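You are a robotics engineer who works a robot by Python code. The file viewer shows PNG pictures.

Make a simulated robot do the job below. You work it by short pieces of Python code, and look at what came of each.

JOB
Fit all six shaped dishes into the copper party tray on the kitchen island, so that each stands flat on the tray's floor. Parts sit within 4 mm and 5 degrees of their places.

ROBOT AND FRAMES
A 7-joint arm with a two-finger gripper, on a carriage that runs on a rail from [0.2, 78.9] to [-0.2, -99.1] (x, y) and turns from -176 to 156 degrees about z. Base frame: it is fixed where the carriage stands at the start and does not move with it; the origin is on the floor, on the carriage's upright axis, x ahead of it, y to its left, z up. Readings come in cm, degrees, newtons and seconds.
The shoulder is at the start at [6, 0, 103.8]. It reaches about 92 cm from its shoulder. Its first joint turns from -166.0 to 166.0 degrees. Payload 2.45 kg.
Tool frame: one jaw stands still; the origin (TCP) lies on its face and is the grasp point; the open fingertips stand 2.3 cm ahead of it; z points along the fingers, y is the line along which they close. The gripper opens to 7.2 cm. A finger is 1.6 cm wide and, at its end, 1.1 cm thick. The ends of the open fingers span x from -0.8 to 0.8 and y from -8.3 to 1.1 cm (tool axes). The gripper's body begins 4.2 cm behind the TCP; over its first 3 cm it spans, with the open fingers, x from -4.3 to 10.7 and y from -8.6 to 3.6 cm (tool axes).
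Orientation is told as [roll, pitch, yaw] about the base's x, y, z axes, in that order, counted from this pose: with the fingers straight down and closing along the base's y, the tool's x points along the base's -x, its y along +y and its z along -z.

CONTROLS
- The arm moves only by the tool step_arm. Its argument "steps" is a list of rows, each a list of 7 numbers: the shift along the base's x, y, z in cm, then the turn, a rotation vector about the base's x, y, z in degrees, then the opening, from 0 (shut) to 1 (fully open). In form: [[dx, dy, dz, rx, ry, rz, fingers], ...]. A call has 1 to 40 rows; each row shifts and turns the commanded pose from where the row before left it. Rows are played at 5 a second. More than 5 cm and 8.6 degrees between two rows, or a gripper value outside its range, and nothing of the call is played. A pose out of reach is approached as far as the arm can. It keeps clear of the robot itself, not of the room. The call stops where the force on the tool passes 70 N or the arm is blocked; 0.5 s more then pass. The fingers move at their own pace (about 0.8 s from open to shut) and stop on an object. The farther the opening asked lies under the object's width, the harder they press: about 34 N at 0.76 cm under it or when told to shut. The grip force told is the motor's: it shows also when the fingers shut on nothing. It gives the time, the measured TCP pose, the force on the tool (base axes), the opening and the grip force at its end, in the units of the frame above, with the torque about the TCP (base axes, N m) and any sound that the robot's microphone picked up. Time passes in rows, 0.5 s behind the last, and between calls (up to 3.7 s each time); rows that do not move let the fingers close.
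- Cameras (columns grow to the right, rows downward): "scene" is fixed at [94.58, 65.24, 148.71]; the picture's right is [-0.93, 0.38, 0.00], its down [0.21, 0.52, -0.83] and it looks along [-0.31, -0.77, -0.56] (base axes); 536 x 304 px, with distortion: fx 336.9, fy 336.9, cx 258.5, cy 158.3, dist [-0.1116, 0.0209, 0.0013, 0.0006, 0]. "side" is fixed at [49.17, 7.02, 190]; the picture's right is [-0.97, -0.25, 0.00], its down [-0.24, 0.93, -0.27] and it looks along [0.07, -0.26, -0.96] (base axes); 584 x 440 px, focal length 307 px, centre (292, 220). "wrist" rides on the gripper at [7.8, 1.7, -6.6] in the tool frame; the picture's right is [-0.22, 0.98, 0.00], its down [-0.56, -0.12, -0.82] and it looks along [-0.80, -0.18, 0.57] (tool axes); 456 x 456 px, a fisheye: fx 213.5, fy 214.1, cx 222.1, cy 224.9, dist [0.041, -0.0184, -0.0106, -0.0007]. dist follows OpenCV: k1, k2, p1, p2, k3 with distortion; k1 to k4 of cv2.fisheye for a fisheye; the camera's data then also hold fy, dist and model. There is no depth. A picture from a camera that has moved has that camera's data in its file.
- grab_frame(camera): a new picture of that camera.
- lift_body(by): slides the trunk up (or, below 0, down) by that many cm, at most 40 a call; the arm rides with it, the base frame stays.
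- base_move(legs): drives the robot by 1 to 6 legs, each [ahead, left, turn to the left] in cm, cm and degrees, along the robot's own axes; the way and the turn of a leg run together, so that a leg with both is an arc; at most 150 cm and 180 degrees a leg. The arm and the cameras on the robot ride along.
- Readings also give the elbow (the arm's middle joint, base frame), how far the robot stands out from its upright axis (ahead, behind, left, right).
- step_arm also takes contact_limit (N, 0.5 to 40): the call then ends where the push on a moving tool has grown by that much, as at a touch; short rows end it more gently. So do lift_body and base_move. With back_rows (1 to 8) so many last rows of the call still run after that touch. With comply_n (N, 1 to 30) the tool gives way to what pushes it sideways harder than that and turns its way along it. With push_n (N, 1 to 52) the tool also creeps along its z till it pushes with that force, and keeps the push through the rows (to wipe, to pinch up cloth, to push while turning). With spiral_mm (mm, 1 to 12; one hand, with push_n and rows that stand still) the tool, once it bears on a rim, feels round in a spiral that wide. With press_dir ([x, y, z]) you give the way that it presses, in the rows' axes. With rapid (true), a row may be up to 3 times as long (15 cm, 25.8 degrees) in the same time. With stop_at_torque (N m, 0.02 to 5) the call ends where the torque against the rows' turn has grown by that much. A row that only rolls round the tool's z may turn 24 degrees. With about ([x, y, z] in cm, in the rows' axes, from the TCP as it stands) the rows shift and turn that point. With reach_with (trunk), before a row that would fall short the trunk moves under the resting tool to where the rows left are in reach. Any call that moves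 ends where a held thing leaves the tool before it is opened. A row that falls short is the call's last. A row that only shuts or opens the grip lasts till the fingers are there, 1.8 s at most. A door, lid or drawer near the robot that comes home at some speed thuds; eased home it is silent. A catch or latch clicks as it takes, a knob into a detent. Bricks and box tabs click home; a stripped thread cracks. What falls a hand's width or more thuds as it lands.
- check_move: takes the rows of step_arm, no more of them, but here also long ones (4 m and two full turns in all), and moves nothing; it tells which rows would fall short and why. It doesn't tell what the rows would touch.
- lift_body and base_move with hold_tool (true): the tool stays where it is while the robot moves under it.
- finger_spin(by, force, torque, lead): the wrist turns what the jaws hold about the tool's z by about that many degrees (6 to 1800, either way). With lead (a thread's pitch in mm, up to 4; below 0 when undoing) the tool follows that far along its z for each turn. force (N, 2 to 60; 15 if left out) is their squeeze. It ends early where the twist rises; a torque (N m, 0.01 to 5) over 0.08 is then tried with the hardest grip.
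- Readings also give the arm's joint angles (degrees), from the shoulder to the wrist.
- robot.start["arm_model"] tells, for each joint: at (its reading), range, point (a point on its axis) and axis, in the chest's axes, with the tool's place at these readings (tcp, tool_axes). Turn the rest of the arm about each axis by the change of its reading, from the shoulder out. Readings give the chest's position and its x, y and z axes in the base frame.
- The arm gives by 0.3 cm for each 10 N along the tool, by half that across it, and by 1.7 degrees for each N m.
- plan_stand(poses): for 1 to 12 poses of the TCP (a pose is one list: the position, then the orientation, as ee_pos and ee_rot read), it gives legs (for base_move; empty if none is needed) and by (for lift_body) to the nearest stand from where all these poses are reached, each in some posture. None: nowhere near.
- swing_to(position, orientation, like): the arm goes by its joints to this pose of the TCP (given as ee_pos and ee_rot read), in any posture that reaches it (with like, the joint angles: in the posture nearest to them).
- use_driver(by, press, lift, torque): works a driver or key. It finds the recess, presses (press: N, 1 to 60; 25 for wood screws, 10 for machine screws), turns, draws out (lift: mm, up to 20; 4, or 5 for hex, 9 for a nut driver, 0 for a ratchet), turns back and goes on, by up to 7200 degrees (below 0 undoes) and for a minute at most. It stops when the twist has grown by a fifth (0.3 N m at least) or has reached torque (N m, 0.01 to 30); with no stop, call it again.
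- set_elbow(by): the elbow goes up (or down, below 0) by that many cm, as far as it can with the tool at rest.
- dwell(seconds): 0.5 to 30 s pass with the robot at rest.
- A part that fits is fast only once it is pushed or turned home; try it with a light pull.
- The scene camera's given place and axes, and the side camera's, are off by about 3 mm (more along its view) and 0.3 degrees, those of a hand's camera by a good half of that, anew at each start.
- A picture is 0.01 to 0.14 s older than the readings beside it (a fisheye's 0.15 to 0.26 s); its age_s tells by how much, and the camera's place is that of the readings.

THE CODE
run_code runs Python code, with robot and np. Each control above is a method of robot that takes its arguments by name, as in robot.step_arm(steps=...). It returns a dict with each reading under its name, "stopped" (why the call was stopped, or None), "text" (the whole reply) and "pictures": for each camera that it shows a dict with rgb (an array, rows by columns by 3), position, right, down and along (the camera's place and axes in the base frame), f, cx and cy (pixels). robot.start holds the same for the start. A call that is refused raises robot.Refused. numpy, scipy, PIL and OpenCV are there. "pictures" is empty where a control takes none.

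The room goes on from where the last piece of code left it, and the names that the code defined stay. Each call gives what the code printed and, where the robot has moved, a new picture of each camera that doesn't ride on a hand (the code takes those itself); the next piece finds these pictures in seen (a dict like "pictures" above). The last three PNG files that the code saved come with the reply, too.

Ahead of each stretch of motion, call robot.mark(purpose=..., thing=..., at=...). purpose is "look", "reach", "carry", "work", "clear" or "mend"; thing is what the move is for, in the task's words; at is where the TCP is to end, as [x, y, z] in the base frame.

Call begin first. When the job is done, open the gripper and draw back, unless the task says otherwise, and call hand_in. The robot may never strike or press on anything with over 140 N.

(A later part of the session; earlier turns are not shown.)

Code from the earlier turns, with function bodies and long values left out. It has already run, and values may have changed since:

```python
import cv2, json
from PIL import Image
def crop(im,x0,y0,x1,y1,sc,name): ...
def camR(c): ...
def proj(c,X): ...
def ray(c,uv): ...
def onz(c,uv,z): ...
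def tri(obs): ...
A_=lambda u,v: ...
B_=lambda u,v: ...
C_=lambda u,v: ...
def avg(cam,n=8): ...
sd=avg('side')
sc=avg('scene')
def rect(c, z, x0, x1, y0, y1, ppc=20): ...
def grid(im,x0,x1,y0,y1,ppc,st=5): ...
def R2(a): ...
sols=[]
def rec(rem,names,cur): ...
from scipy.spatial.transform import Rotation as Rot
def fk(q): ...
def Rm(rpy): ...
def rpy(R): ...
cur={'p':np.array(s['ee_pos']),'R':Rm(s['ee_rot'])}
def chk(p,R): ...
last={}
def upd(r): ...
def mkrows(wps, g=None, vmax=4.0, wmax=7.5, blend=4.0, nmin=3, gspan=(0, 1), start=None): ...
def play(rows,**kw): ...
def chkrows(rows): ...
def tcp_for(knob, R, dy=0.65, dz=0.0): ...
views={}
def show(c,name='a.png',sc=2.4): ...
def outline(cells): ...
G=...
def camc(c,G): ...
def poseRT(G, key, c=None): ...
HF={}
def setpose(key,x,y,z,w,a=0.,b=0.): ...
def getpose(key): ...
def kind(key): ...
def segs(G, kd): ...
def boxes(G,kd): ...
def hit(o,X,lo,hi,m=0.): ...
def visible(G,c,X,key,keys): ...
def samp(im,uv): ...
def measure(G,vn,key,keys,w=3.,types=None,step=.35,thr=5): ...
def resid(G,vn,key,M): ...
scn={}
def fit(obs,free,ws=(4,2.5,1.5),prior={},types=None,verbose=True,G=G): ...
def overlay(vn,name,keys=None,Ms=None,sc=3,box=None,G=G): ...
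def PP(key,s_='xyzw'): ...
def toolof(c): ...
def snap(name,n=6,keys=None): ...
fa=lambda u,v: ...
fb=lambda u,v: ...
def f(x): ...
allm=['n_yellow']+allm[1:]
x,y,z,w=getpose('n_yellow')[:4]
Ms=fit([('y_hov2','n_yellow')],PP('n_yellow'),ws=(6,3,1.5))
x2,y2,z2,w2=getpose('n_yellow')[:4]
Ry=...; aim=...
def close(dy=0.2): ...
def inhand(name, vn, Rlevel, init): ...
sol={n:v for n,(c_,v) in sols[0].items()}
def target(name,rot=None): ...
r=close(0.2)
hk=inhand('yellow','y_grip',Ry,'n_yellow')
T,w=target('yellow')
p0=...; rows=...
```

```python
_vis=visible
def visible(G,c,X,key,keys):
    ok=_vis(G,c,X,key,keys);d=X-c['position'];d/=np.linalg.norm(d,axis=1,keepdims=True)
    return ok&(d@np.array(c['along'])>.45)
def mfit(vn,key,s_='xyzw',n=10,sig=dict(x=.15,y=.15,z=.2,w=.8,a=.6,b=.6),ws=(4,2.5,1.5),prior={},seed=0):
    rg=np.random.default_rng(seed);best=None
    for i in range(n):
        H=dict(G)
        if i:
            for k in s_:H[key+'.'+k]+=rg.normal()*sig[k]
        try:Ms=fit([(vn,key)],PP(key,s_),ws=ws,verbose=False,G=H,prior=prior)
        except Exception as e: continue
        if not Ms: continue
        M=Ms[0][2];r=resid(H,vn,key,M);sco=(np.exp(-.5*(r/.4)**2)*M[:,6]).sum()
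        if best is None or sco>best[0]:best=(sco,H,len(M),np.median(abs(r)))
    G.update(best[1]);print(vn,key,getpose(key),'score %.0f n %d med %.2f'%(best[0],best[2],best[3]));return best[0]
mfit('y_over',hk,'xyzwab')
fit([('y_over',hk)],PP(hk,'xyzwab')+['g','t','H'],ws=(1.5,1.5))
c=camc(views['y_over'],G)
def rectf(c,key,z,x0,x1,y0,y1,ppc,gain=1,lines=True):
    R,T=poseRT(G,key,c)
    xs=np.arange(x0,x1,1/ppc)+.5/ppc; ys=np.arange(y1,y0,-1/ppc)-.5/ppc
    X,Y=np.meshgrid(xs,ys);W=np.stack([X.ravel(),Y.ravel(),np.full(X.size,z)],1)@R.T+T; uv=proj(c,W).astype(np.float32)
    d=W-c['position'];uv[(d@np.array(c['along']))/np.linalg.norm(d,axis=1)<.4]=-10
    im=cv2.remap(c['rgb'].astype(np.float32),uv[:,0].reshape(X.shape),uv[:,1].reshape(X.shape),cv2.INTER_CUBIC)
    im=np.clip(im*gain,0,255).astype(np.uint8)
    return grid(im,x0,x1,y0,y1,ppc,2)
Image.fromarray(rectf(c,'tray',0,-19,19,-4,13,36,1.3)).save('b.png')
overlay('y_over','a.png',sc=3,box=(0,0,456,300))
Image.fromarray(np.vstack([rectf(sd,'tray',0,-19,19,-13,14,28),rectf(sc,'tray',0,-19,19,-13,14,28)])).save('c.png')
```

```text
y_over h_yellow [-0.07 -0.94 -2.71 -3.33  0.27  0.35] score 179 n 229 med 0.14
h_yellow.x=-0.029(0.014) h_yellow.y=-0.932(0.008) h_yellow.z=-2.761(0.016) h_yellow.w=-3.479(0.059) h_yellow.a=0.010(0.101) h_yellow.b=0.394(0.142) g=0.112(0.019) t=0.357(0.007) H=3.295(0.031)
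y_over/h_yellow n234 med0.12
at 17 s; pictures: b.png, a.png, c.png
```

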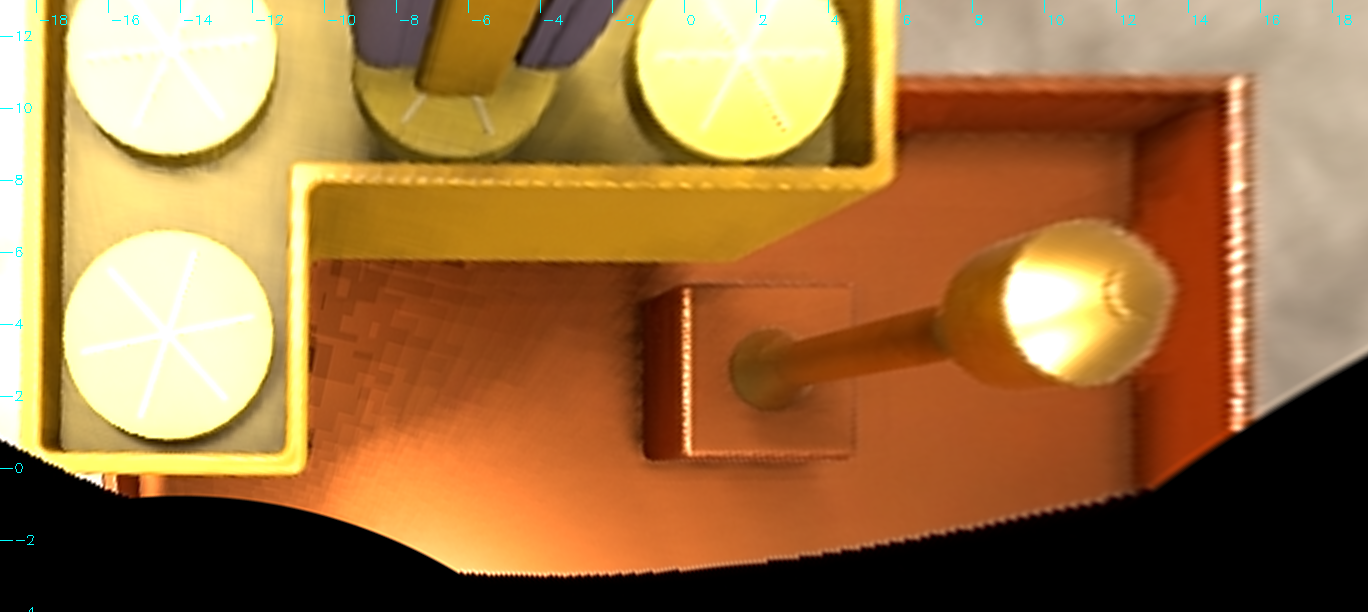

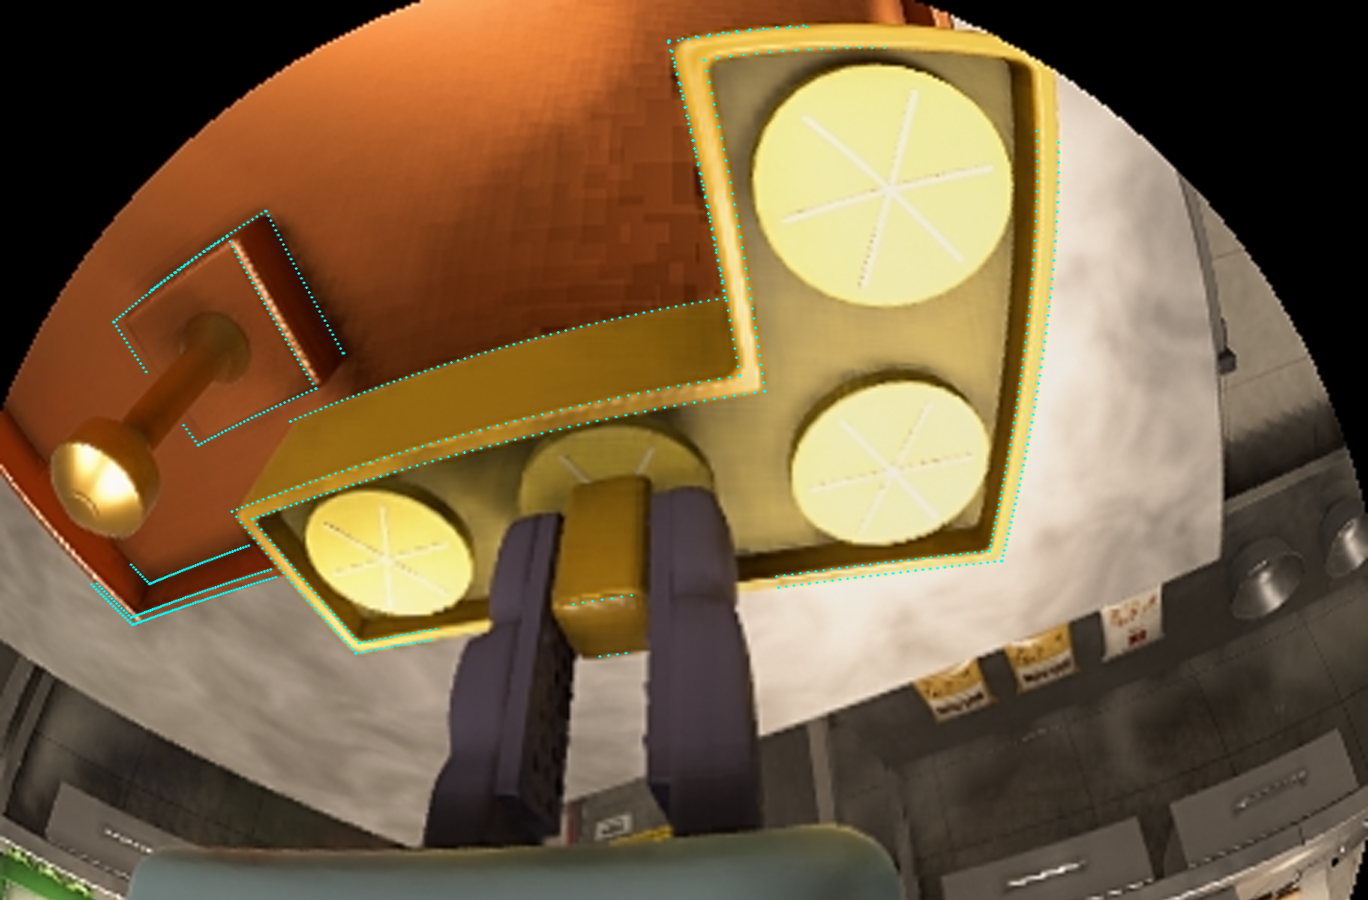

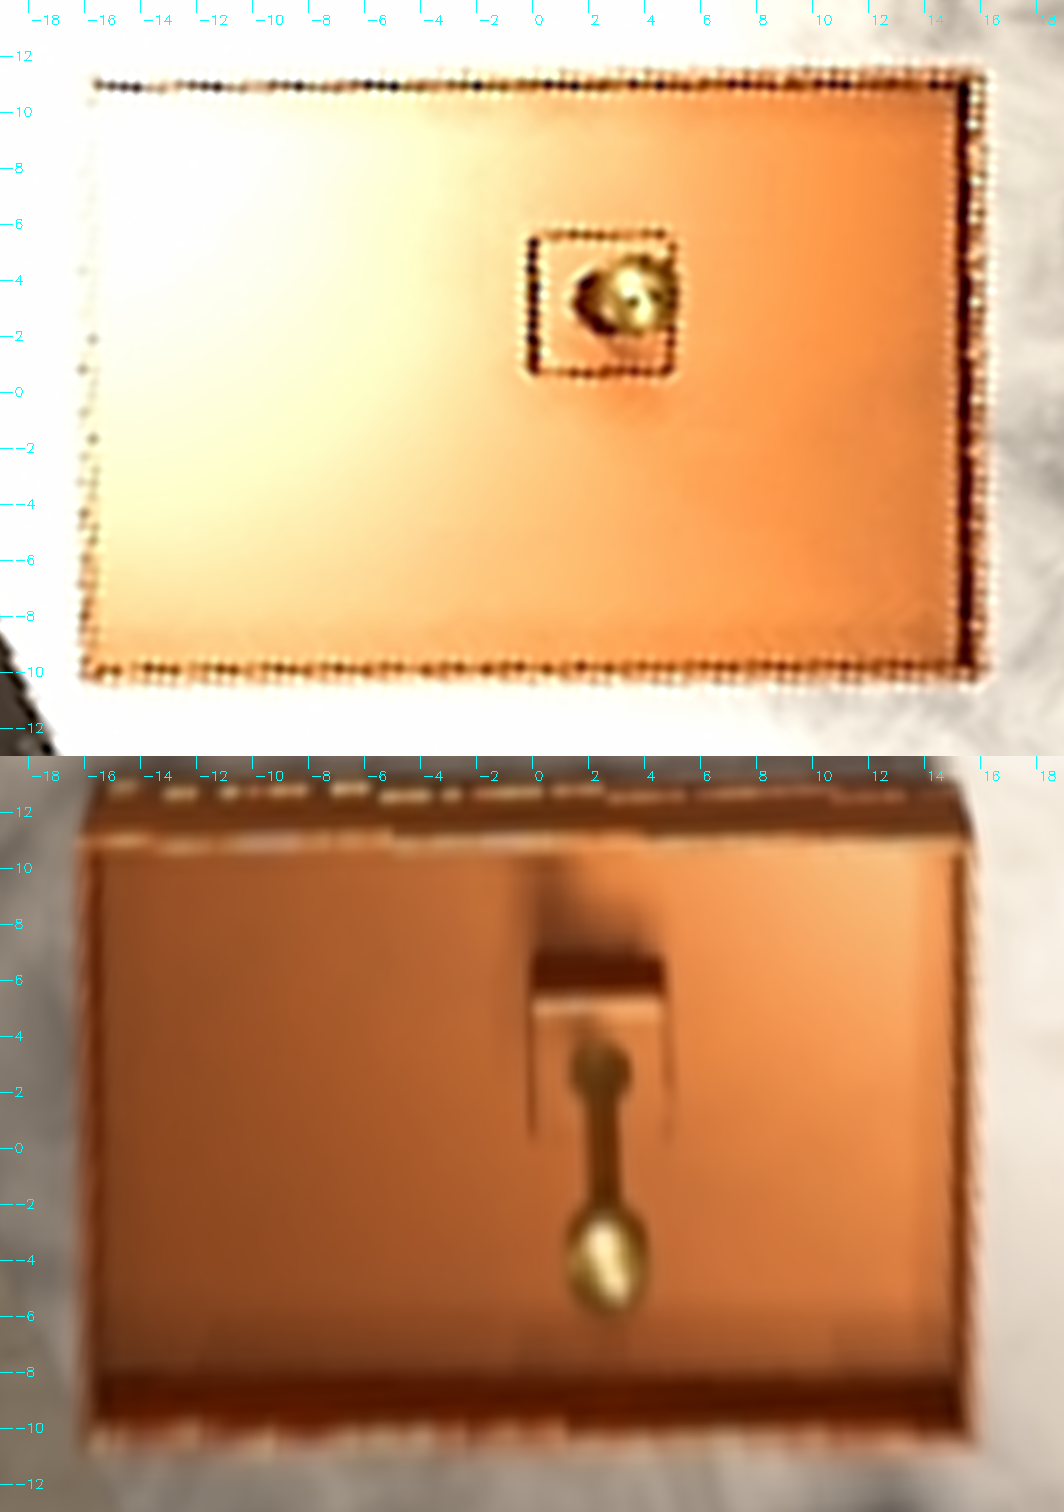

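```python
def visible(G,c,X,key,keys):
    o=c['position'];ok=np.ones(len(X),bool)
    for k2 in keys:
        R,T=poseRT(G,k2,c)
        if k2!=key and np.linalg.norm(T[:2]-o[:2])>np.linalg.norm(X[:,:2]-o[:2],axis=1).max(initial=0)+20: continue
        ol=(o-T)@R;Xl=(X-T)@R
        for lo,hi in boxes(G,kind(k2)): ok&=~hit(ol,Xl,lo,hi,-0.04 if k2==key else 0.1)
    uv=proj(c,X);h,w=c['rgb'].shape[:2]
    if 'tp' in c:
        ol=(o-c['tp'])@c['tR'];Xl=(X-c['tp'])@c['tR'];op=c['open']
        for lo,hi in [([-.9,-.05,-1],[.9,1.2,2.4]),([-1.1,-.05,-4.3],[1.1,1.6,.2]),([-.9,-op-1.3,-1],[.9,-op+.05,2.4]),([-1.1,-op-1.7,-4.3],[1.1,-op+.05,.2]),([-4.3,-8.6,-20],[2.6,3.6,-4.0])]: ok&=~hit(ol,Xl,lo,hi,0.1)
        ui=np.clip(uv.round().astype(int),0,455);ok&=FM[ui[:,1],ui[:,0]]
    ok&=(uv[:,0]>2)&(uv[:,0]<w-3)&(uv[:,1]>2)&(uv[:,1]<h-3)
    d=X-o;d/=np.linalg.norm(d,axis=1,keepdims=True)
    return ok&(d@np.array(c['along'])>.35)
FM=cv2.erode((np.max([v['rgb'].max(2) for v in views.values()],0)>22).astype(np.uint8),np.ones((7,7),np.uint8))>0
G.update(c=5.2,g=.16,t=.34,H=3.3,k=1.45,K=2.7,TL=31.4,TW=21.0,tt=.45,dy=.2)
G['tray.z']=87.6
mfit('y_over',hk,'xyzwab',n=5)
mfit('y_over','tray','xyzw',n=8,ws=(3,2,1.5),sig=dict(x=.15,y=.15,z=.15,w=.3))
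fit([('y_over','tray')],PP('tray')+['bw','bh','TH','tt'],ws=(2,1.5),prior={'tt':(.45,.05)})
overlay('y_over','a.png',sc=3,box=(0,0,456,300))
def relpose(key,vn):
    c=views[vn];R,T=poseRT(G,key,c);Rt_,Tt=poseRT(G,'tray',c)
    return Rt_.T@(T-Tt),Rot.from_matrix(Rt_.T@R).as_euler('xyz',degrees=True)
def nominal(name):
    r,(i,j)=sol[name];return np.array([(i-2.5)*G['c'],(j-1.5)*G['c']])
print(relpose(hk,'y_over'),nominal('yellow'))
```

```text
y_over h_yellow [-0.12 -0.77 -2.64 -3.42  0.19  0.37] score 197 n 246 med 0.14
y_over tray [ 66.28   1.73  87.45 -24.13   0.     0.  ] score 106 n 154 med 0.13
tray.x=66.248(0.076) tray.y=1.734(0.023) tray.z=87.467(0.043) tray.w=-24.214(0.134) bw=4.868(0.045) bh=1.814(0.037) TH=1.760(0.038) tt=0.451(0.019)
y_over/tray n154 med0.11
(array([-7.7 ,  7.41,  5.47]), array([ 0.26,  0.4 , 89.43])) [-7.8  7.8]
at 17 s; pictures: a.png
```

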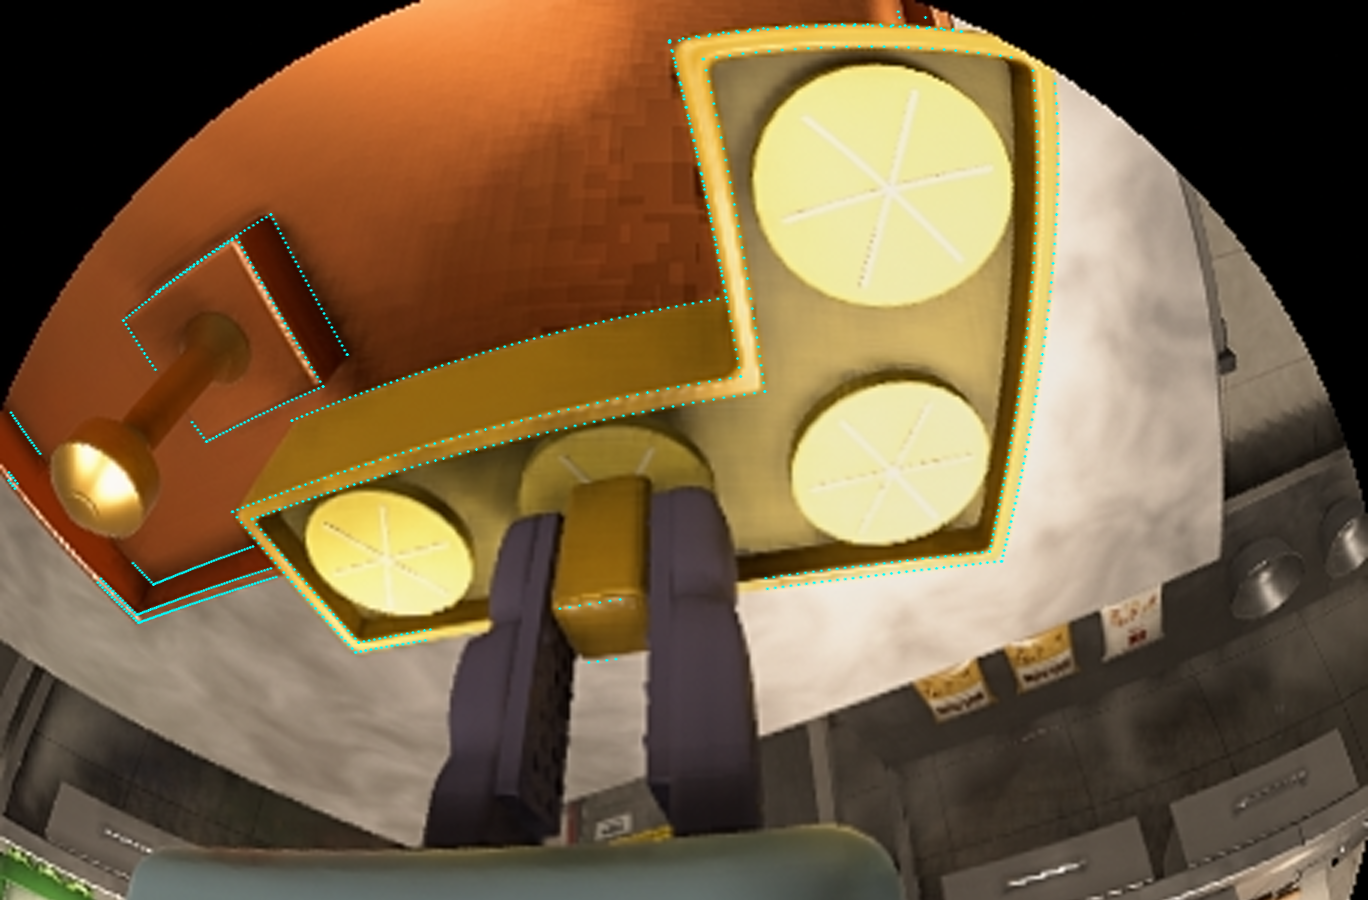

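```python
def toolfor(key,vn,ab,h,yaw,level=True):
    # tool pose that puts the held dish at tray coords ab, bottom h above the floor
    c=views[vn];R,T=poseRT(G,key,c);Rt_,Tt=poseRT(G,'tray',c)
    Rd=Rt_@Rot.from_euler('z',yaw,degrees=True).as_matrix();Td=Tt+Rt_@np.array([ab[0],ab[1],-G['TH']+G['H']+h])
    D=Rd@R.T
    if not level: D=Rot.from_euler('z',Rot.from_matrix(D).as_rotvec()[2]).as_matrix()
    return Td+D@(c['tp']-T),D@c['tR']
p,R=toolfor(hk,'y_over',nominal('yellow')+[.25,-.25],0.8,90,False);print(p,rpy(R))
pm,_=toolfor(hk,'y_over',nominal('yellow')+[.25,-.25],2.6,90,False)
play(mkrows([(pm,R),(p,R)],vmax=1.6,blend=.5),contact_limit=4)
c=snap('y_in',keys=[hk,'tray'])
mfit('y_in',hk,'xyzwab',n=4)
mfit('y_in','tray','xyzw',n=8,ws=(3,2,1.5),sig=dict(x=.15,y=.15,z=.15,w=.3))
overlay('y_in','a.png',sc=3,box=(0,0,456,300));print(relpose(hk,'y_in'))
Image.fromarray(rectf(camc(c,G),'tray',0,-19,19,-4,13,36,1.3)).save('b.png')
```

```text
[61.78 12.1  92.45] [ 0.08  0.02 66.13]
t 18.8 p [61.85, 12.37, 92.93] rot [0.3, -0.1, 65.7] F [-2.5, 1.1, -1.1] T [0.02, 0.04, -0.1] open 1.53 grip 34.1 stop stopped in row 5: the force on the tool changed by as much as was asked; the commanded pose now lies on the row's line, as far along as the tool got 
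  q [-22.6, 45.9, -7.4, 85.1, -8.1, 57.9, -68.6] chest [-0.03, -5.84, 103.94] {}
y_in tcp [61.81 12.32 93.07] [ 0.32 -0.1  65.75]
y_in h_yellow [-0.12 -0.77 -2.64 -3.42  0.15  0.31] score 200 n 246 med 0.14
y_in tray [ 66.3    1.76  87.73 -24.23   0.     0.  ] score 124 n 164 med 0.12
(array([-7.67,  7.71,  2.69]), array([ 0.47,  0.21, 89.64]))
at 19 s; pictures: scene, side, a.png, b.png
```

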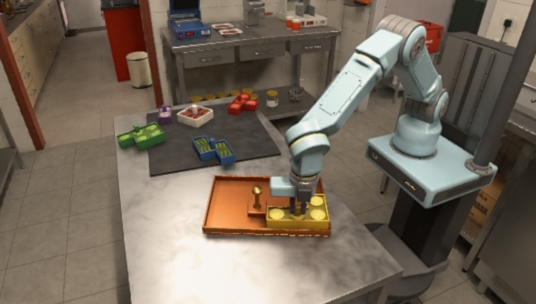

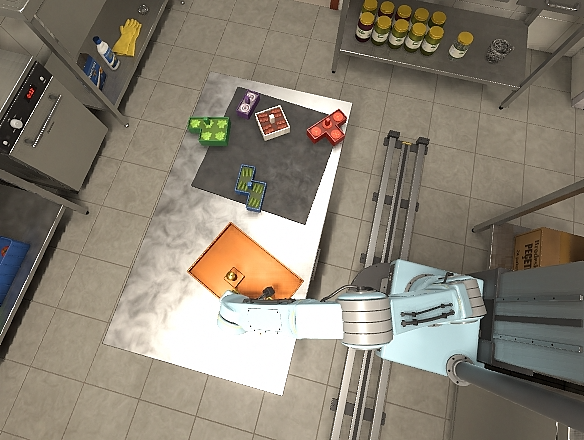

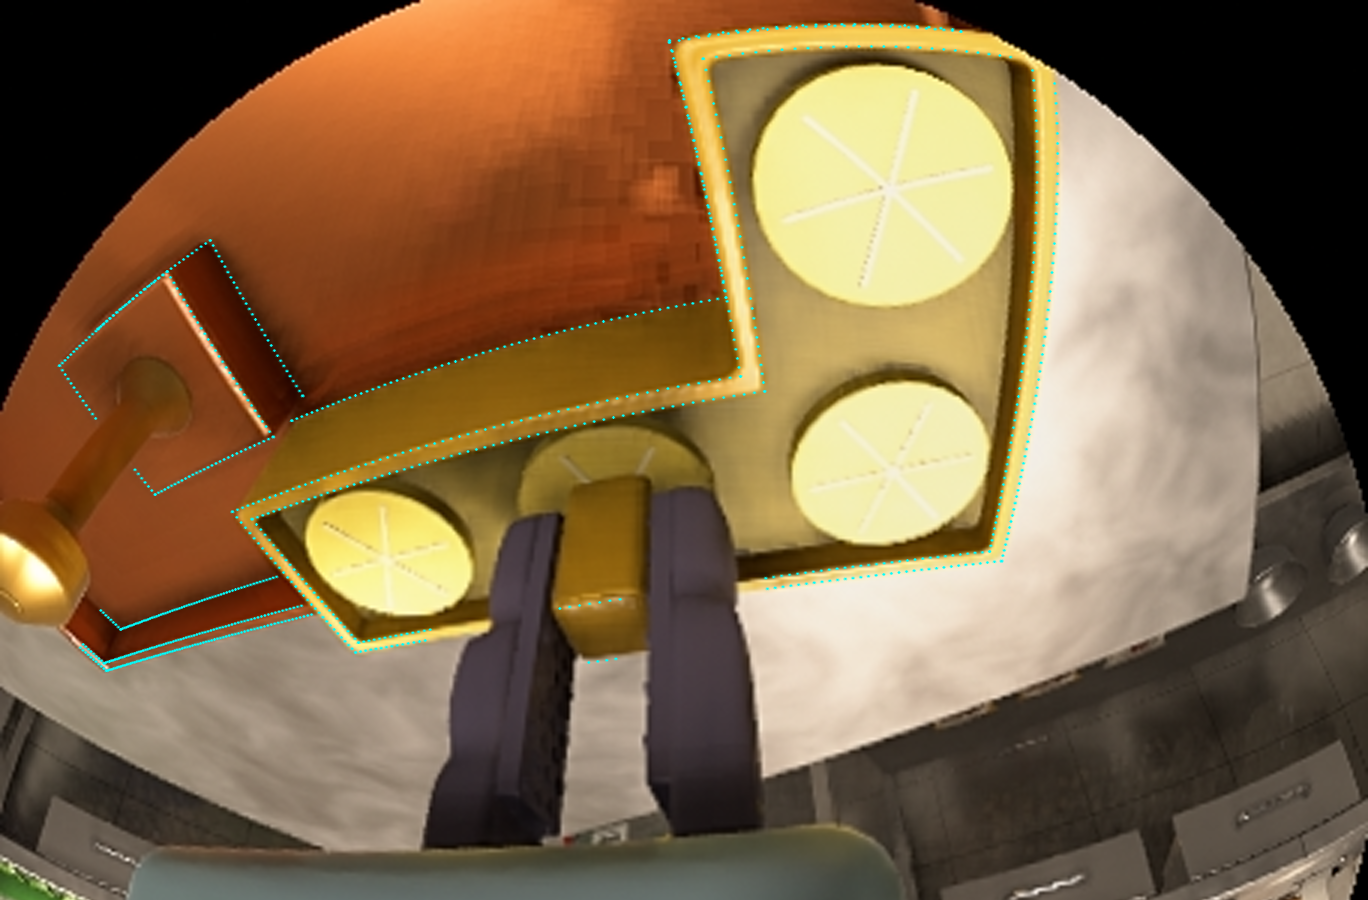

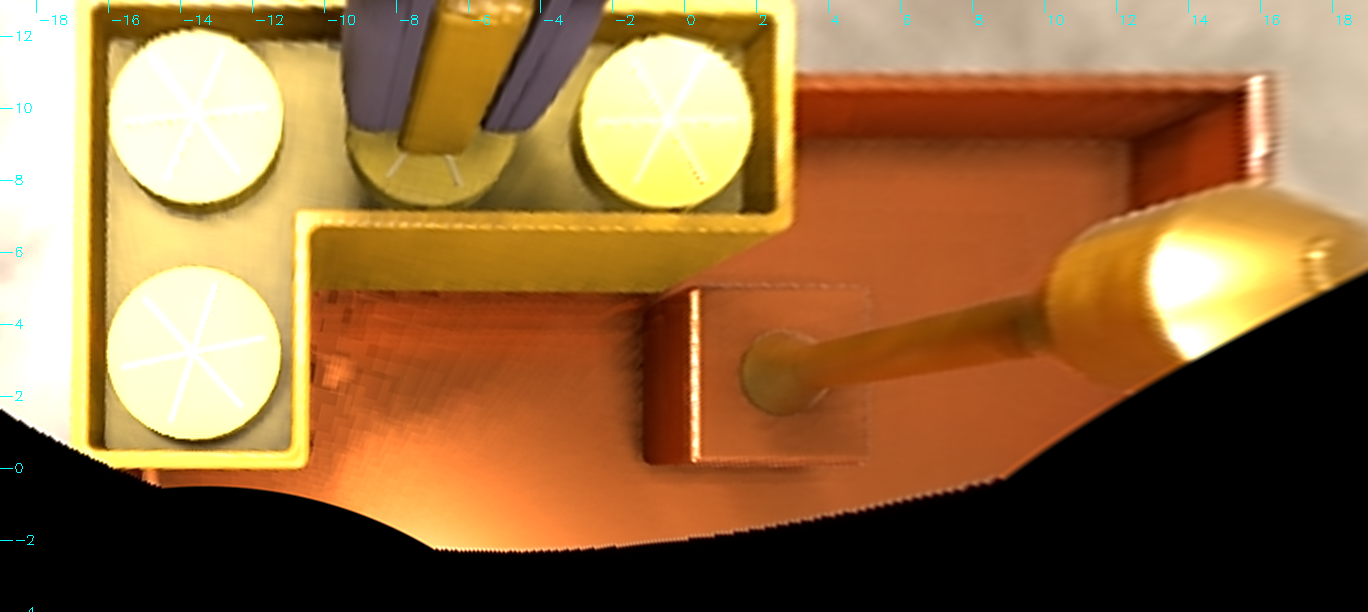

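```python
def tvec(a,b,z=0):
    return np.r_[R2(G['tray.w'])@[a,b],z]
g=cur['g']
rows=[[*map(float,tvec(-.2,.1,-.1)),0,0,.2,g],[0,0,-.45,0,0,0,g],[0,0,-.45,0,0,0,g],[0,0,-.3,0,0,0,g],[0,0,-.2,0,0,0,g]]
play(rows,contact_limit=6)
c=snap('y_set',keys=[hk,'tray'])
mfit('y_set',hk,'xyzwab',n=3)
mfit('y_set','tray','xyzw',n=8,ws=(3,2,1.5),sig=dict(x=.15,y=.15,z=.15,w=.3))
overlay('y_set','a.png',sc=3,box=(0,0,456,300));print(relpose(hk,'y_set'))
```

```text
t 20.5 p [61.81, 12.43, 91.94] rot [0.0, -0.3, 66.3] F [-0.9, 0.0, -0.1] T [0.01, -0.18, -0.02] open 1.53 grip 33.8 stop stopped in row 5: the force on the tool changed by as much as was asked; the commanded pose now lies on the row's line, as far along as the tool got 
  q [-22.6, 46.7, -7.1, 85.6, -7.7, 55.9, -68.2] chest [-0.02, -5.84, 103.93] {}
y_set tcp [61.72 12.64 91.91] [-0.06 -0.14 66.25]
y_set h_yellow [-0.12 -0.77 -2.64 -3.44  0.06  0.28] score 203 n 246 med 0.14
y_set tray [ 66.24   1.95  87.68 -24.2    0.     0.  ] score 124 n 176 med 0.14
(array([-7.72,  7.83,  1.59]), array([ 0.  ,  0.14, 90.09]))
at 21 s; pictures: scene, side, a.png
```

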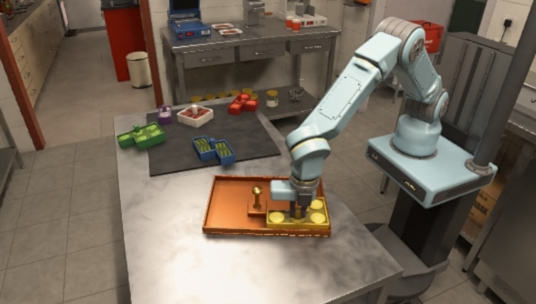

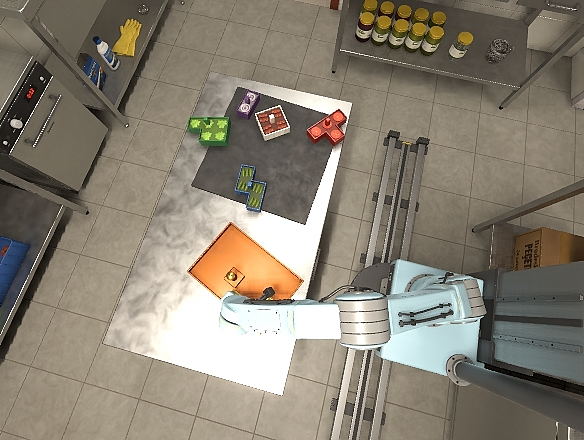

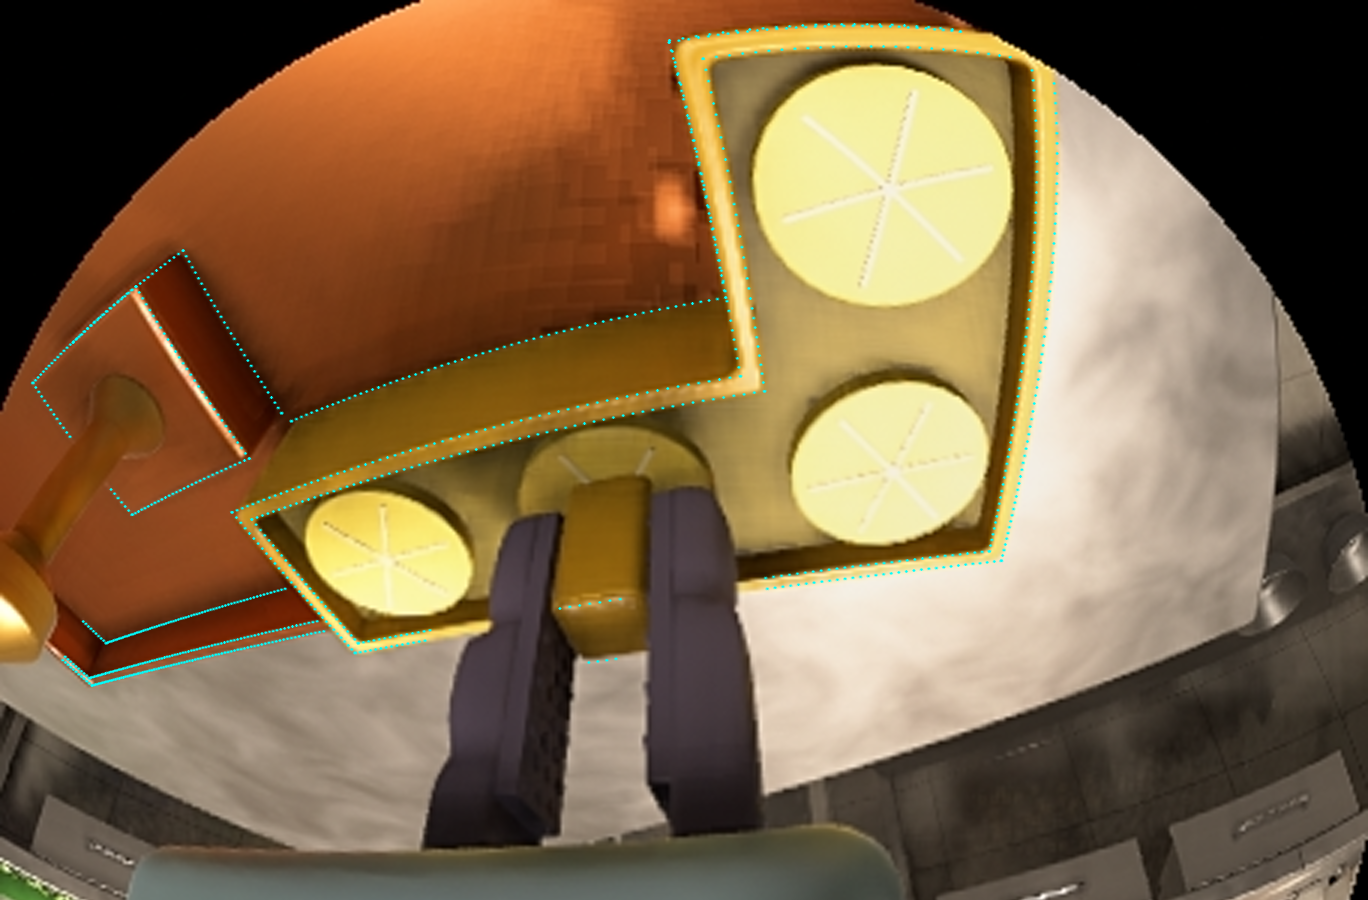

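```python
placed={}
def release_rows(g=0.45,side=0.35):
    d=cur['R'][:,1]*side
    return [[0,0,0,0,0,0,g],[*map(float,d),0,0,0,g]],d
def store(name,hk,vn):
    t,e=relpose(hk,vn);placed[name]=(t[0],t[1],e[2])
def syncplaced():
    R,T=poseRT(G,'tray')
    for n,(a,b,w) in placed.items():
        setpose('t_'+n,*(T+R@[a,b,G['H']-G['TH']]),G['tray.w']+w)
    return ['t_'+n for n in placed]
store('yellow',hk,'y_set')
for n in ['blue','white','red']:
    fit([(v,'m_'+n) for v in('y_hov','y_low','y_hov2','y_low3')],PP('m_'+n),ws=(4,2,1.5))
x,y,z,w=getpose('m_blue')[:4];Rb=Rm([0,0,w]);p0=cur['p'].copy()
robot.mark(purpose='clear',thing='yellow dish',at=[float(v) for v in p0+[0,0,6]])
rr,d=release_rows();cur['g']=.45
play(rr+mkrows([(p0+d+[0,0,4.5],cur['R'])],start=(p0+d,cur['R']),vmax=3))
robot.mark(purpose='reach',thing='blue dish',at=[float(v) for v in tcp_for([x,y,92],Rb,.8)])
hov=tcp_for([x,y,96.0],Rb,1.35)
rows=mkrows([(cur['p']+[0,-2,3.5],cur['R']),(hov+[0,0,4],Rb),(hov,Rb)],blend=3);print(chkrows(rows));play(rows)
allm=['m_blue','m_white','m_red','m_purple','m_green','tray']
c=snap('b_hov',keys=allm+syncplaced())
mfit('b_hov','m_blue','xyzw',n=5)
overlay('b_hov','a.png',sc=3,box=(0,0,456,300))
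```

```text
m_blue.x=73.449(0.018) m_blue.y=-28.213(0.013) m_blue.z=89.072(0.015) m_blue.w=2.469(0.110)
y_hov/m_blue n176 med0.23 y_low/m_blue n103 med0.56 y_hov2/m_blue n263 med0.44 y_low3/m_blue n200 med0.33
m_white.x=72.428(0.030) m_white.y=-55.847(0.042) m_white.z=89.346(0.027) m_white.w=35.572(0.201)
y_hov/m_white n83 med0.28 y_low/m_white n34 med0.16 y_hov2/m_white n99 med0.21 y_low3/m_white n46 med0.34
m_red.x=52.503(0.019) m_red.y=-59.318(0.041) m_red.z=89.409(0.027) m_red.w=50.614(0.242)
y_hov/m_red n98 med0.33 y_low/m_red n29 med0.19 y_hov2/m_red n118 med0.08 y_low3/m_red n77 med0.88
t 22.3 p [61.3, 12.6, 96.33] rot [-0.1, -0.3, 66.3] F [-0.6, -0.4, -0.2] T [0.02, -0.03, -0.03] open 3.25 grip 0.1 stop None 
  q [-23.0, 42.7, -7.3, 85.0, -10.1, 61.5, -69.1] chest [-0.03, -5.85, 103.93] {}
every row is in reach
t 25.6 p [73.61, -26.77, 96.1] rot [0.3, 0.2, 2.6] F [0.8, 0.2, -1.2] T [0.0, 0.0, 0.03] open 3.25 grip 0.0 stop None 
  q [11.3, 65.9, -21.0, 37.8, -8.7, 94.4, -55.2] chest [-0.02, -5.84, 103.93] {}
b_hov tcp [ 73.61 -26.89  96.01] [0.33 0.28 2.71]
b_hov m_blue [ 73.18 -28.13  89.1    2.55   0.     0.  ] score 197 n 273 med 0.17
at 26 s; pictures: scene, side, a.png
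```

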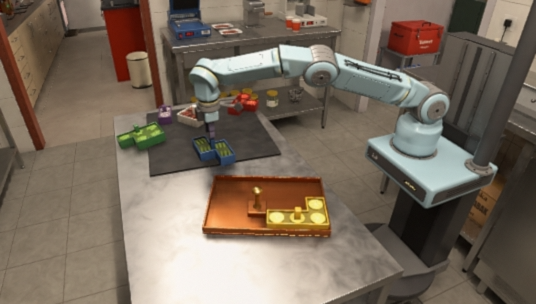

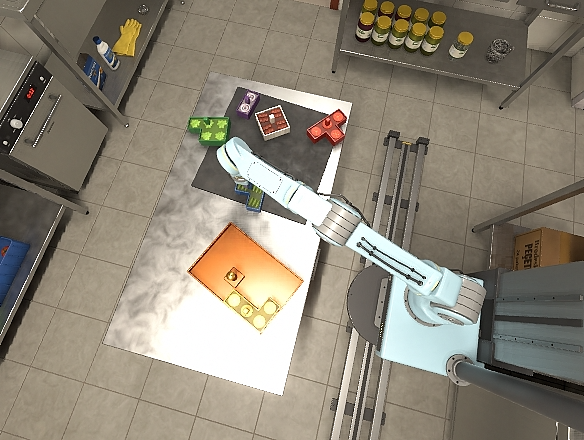

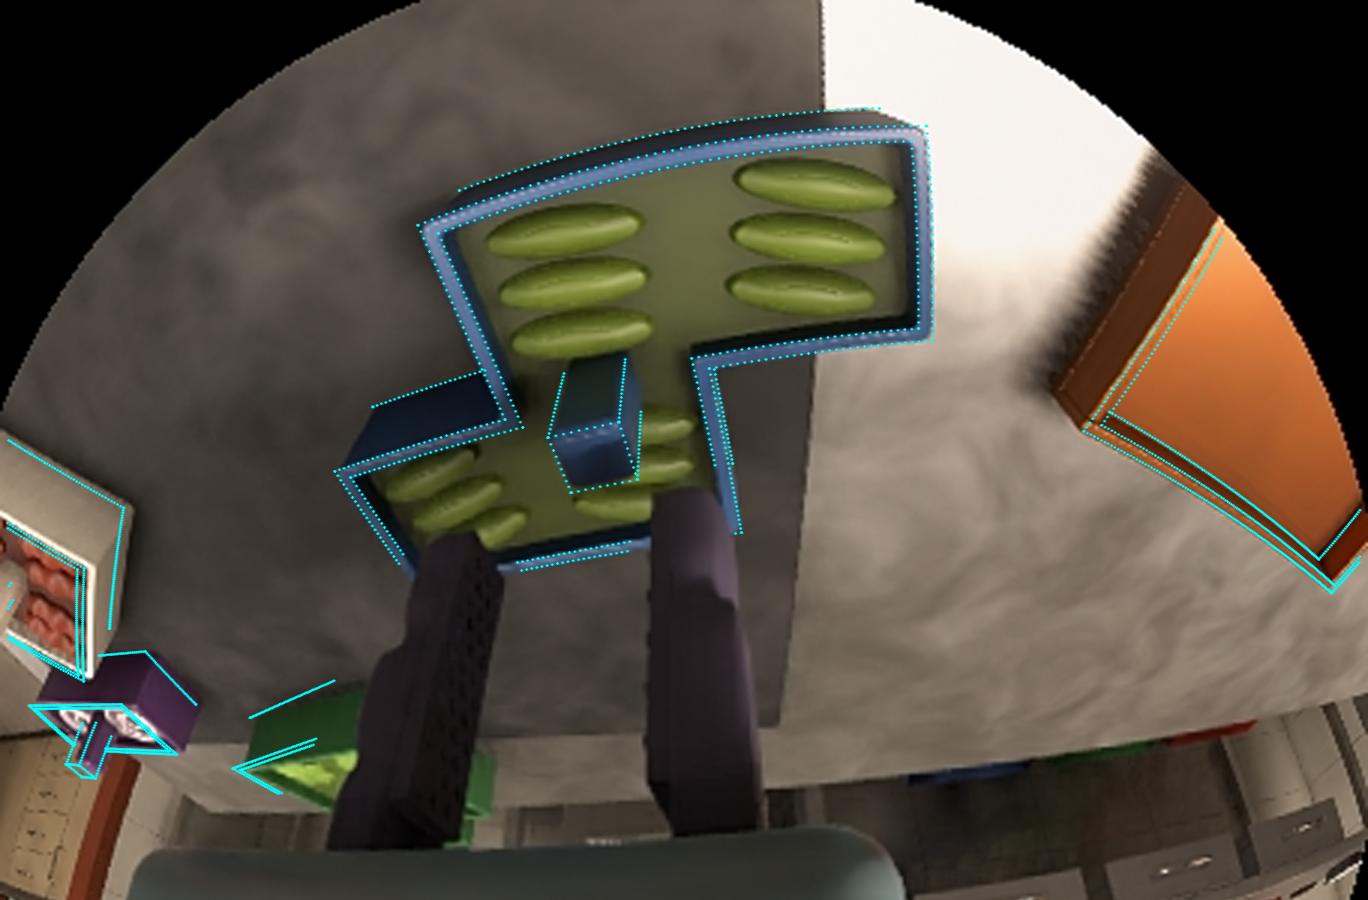

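```python
def descend_grip(name,key,Rg,tag,keys,dy=0.95,zoff=2.7,dz=0.,back=0.):
    x,y,z,w=getpose(key)[:4];aim=tcp_for([x,y,z+zoff],Rg,dy,dz)
    play(mkrows([(aim,Rg)],vmax=2),contact_limit=6)
    c=snap(tag+'_low',keys=keys);print('aim',aim)
    sc_=mfit(tag+'_low',key,'xyzw',n=5)
    R,T=poseRT(G,key);kn=(T+[0,0,zoff]-c['tp'])@c['tR'];print('knob point in tool',kn)
    return sc_,kn
x,y,z,w=getpose('m_blue')[:4];Rb=Rm([0,0,w])
sc_,kn=descend_grip('blue','m_blue',Rb,'b',allm)
if sc_>120 and abs(kn[0])<.35 and -1.4<kn[1]<-.6 and last['stopped'] is None:
    r=close(max(0,-kn[1]-.8))
    c=snap('b_grip');hk=inhand('blue','b_grip',Rb,'m_blue');scn['b_grip']=[hk]+allm[1:]
    mfit('b_grip',hk,'xyzwab',n=5);overlay('b_grip','a.png',sc=3,box=(0,0,456,300))
else: overlay('b_low','a.png',sc=3,box=(0,0,456,300))
```

```text
t 27.8 p [72.91, -27.08, 91.75] rot [-0.1, 0.2, 2.5] F [-0.8, 0.1, 0.5] T [-0.01, 0.0, 0.01] open 3.25 grip 0.0 stop None 
  q [10.9, 66.4, -20.0, 44.6, -5.4, 84.9, -52.5] chest [-0.01, -5.86, 103.93] {}
b_low tcp [ 72.93 -27.2   91.84] [-0.02  0.24  2.43]
aim [ 73.13 -27.18  91.8 ]
b_low m_blue [ 73.05 -28.2   89.25   2.53   0.     0.  ] score 139 n 205 med 0.20
knob point in tool [-0.08 -1.01 -0.11]
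t 28.6 p [73.01, -27.35, 91.76] rot [-0.1, 0.1, 2.3] F [-0.4, 0.2, 0.2] T [0.11, 0.12, 0.0] open 1.49 grip 33.4 stop None 
  q [11.2, 66.6, -20.0, 44.1, -5.5, 85.2, -52.7] chest [-0.02, -5.84, 103.92] {}
b_grip tcp [ 72.93 -27.38  91.73] [-0.05  0.17  2.43]
b_grip h_blue [ 0.16 -0.76 -2.38  2.49 -0.16  0.06] score 169 n 225 med 0.16
at 29 s; pictures: scene, side, a.png
```

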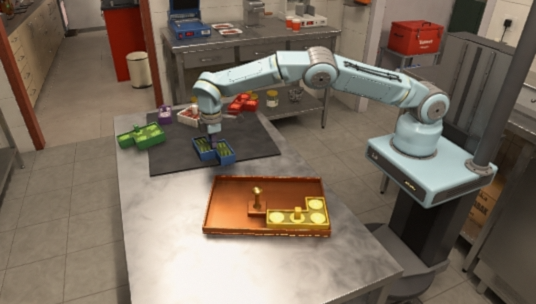

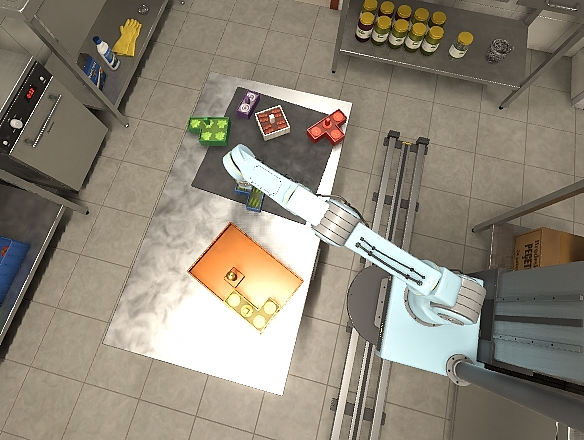

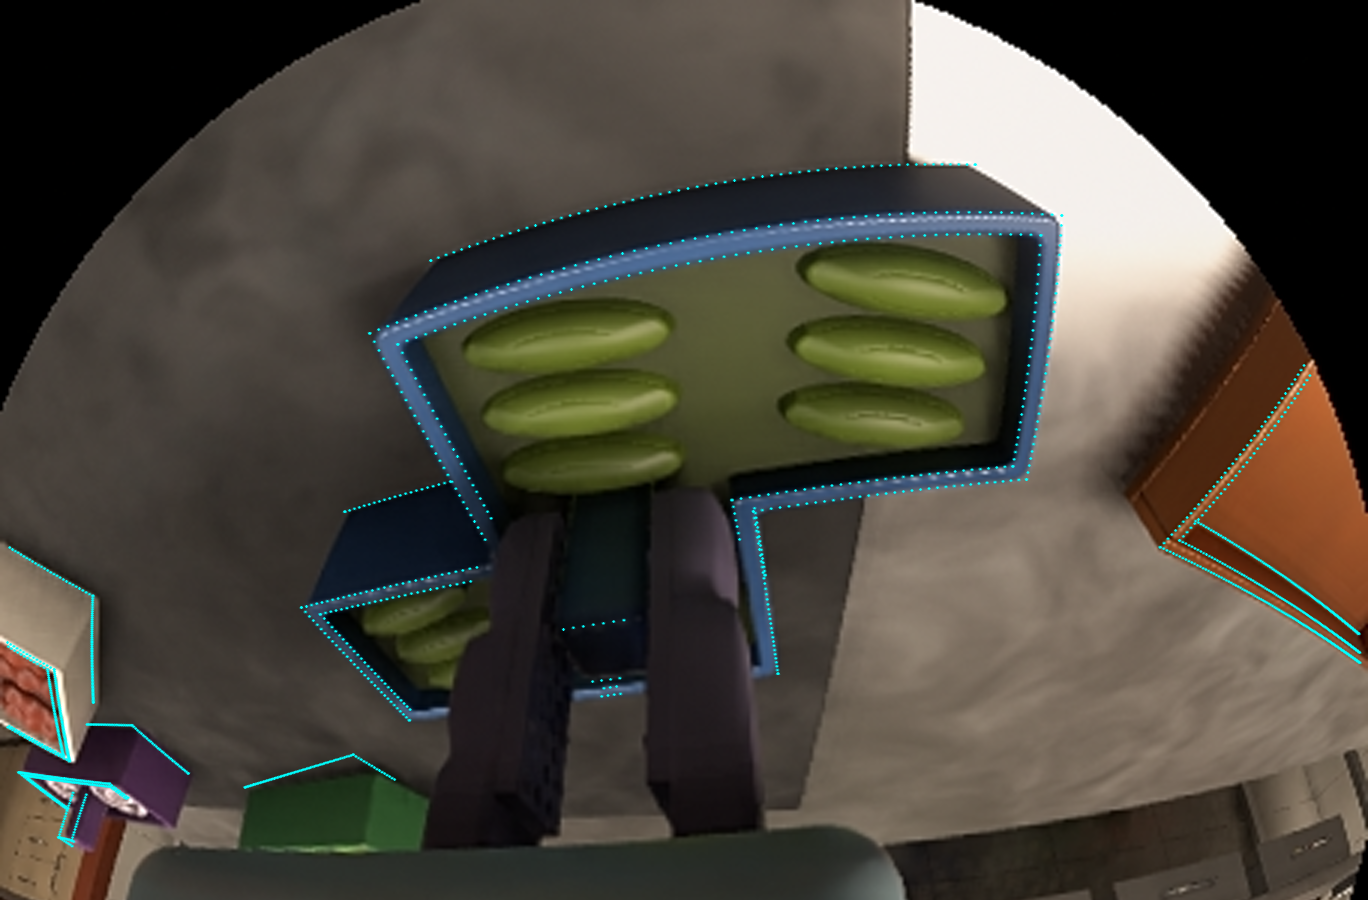

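```python
nb=nominal('blue');p0=cur['p'].copy()
fin,Rf=toolfor(hk,'b_grip',nb,0,90,False)
robot.mark(purpose='carry',thing='blue dish',at=[float(v) for v in fin])
w1,_=toolfor(hk,'b_grip',[-6.5,-8],6.5,90,False);w2,_=toolfor(hk,'b_grip',nb+[0,-.8],5.5,90,False);w3,_=toolfor(hk,'b_grip',nb+[0,-.7],3.8,90,False)
rows=mkrows([(p0+[0,0,6],cur['R']),(w1,Rf),(w2,Rf),(w3,Rf)],blend=2.5);print(len(rows),chkrows(rows));play(rows)
def look(vn,hk,n=6):
    c=snap(vn,keys=[hk,'tray']+syncplaced())
    mfit(vn,hk,'xyzwab',n=4)
    mfit(vn,'tray','xyzw',n=n,ws=(3,2,1.5),sig=dict(x=.15,y=.15,z=.15,w=.3));syncplaced()
    print('held',relpose(hk,vn))
    for k in scn[vn][2:]:
        M=measure(G,vn,k,scn[vn])
        if len(M)>40: mfit(vn,k,'xyw',n=4,ws=(3,2,1.5));print(k,relpose(k,vn),nominal(kind(k)))
    overlay(vn,'a.png',sc=3,box=(0,0,456,300));return c
c=look('b_over',hk);print(nb)
Image.fromarray(rectf(camc(c,G),'tray',0,-19,19,-13,13,36,1.3)).save('b.png')
```

```text
16 every row is in reach
t 32.1 p [58.27, 4.64, 95.37] rot [0.0, -0.2, 65.7] F [0.5, 0.1, -2.4] T [0.03, 0.0, 0.01] open 1.49 grip 34.0 stop None 
  q [-15.5, 37.4, -6.1, 97.8, -8.4, 52.3, -72.7] chest [0.01, -5.85, 103.93] {}
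b_over tcp [58.15  4.53 95.36] [ 0.07 -0.13 65.91]
b_over h_blue [ 0.16 -0.77 -2.38  2.52 -0.02  0.26] score 162 n 220 med 0.20
b_over tray [ 66.22   1.75  87.27 -24.06   0.     0.  ] score 227 n 278 med 0.18
held (array([-7.74, -0.62,  5.72]), array([ 0.06,  0.13, 89.94]))
b_over t_yellow [62.47 12.07 88.81 65.96  0.    0.  ] score 40 n 70 med 0.37
t_yellow (array([-7.63,  7.9 ,  1.54]), array([ 0.  ,  0.  , 90.02])) [-7.8  7.8]
[-7.8  0. ]
at 32 s; pictures: scene, side, a.png, b.png
```

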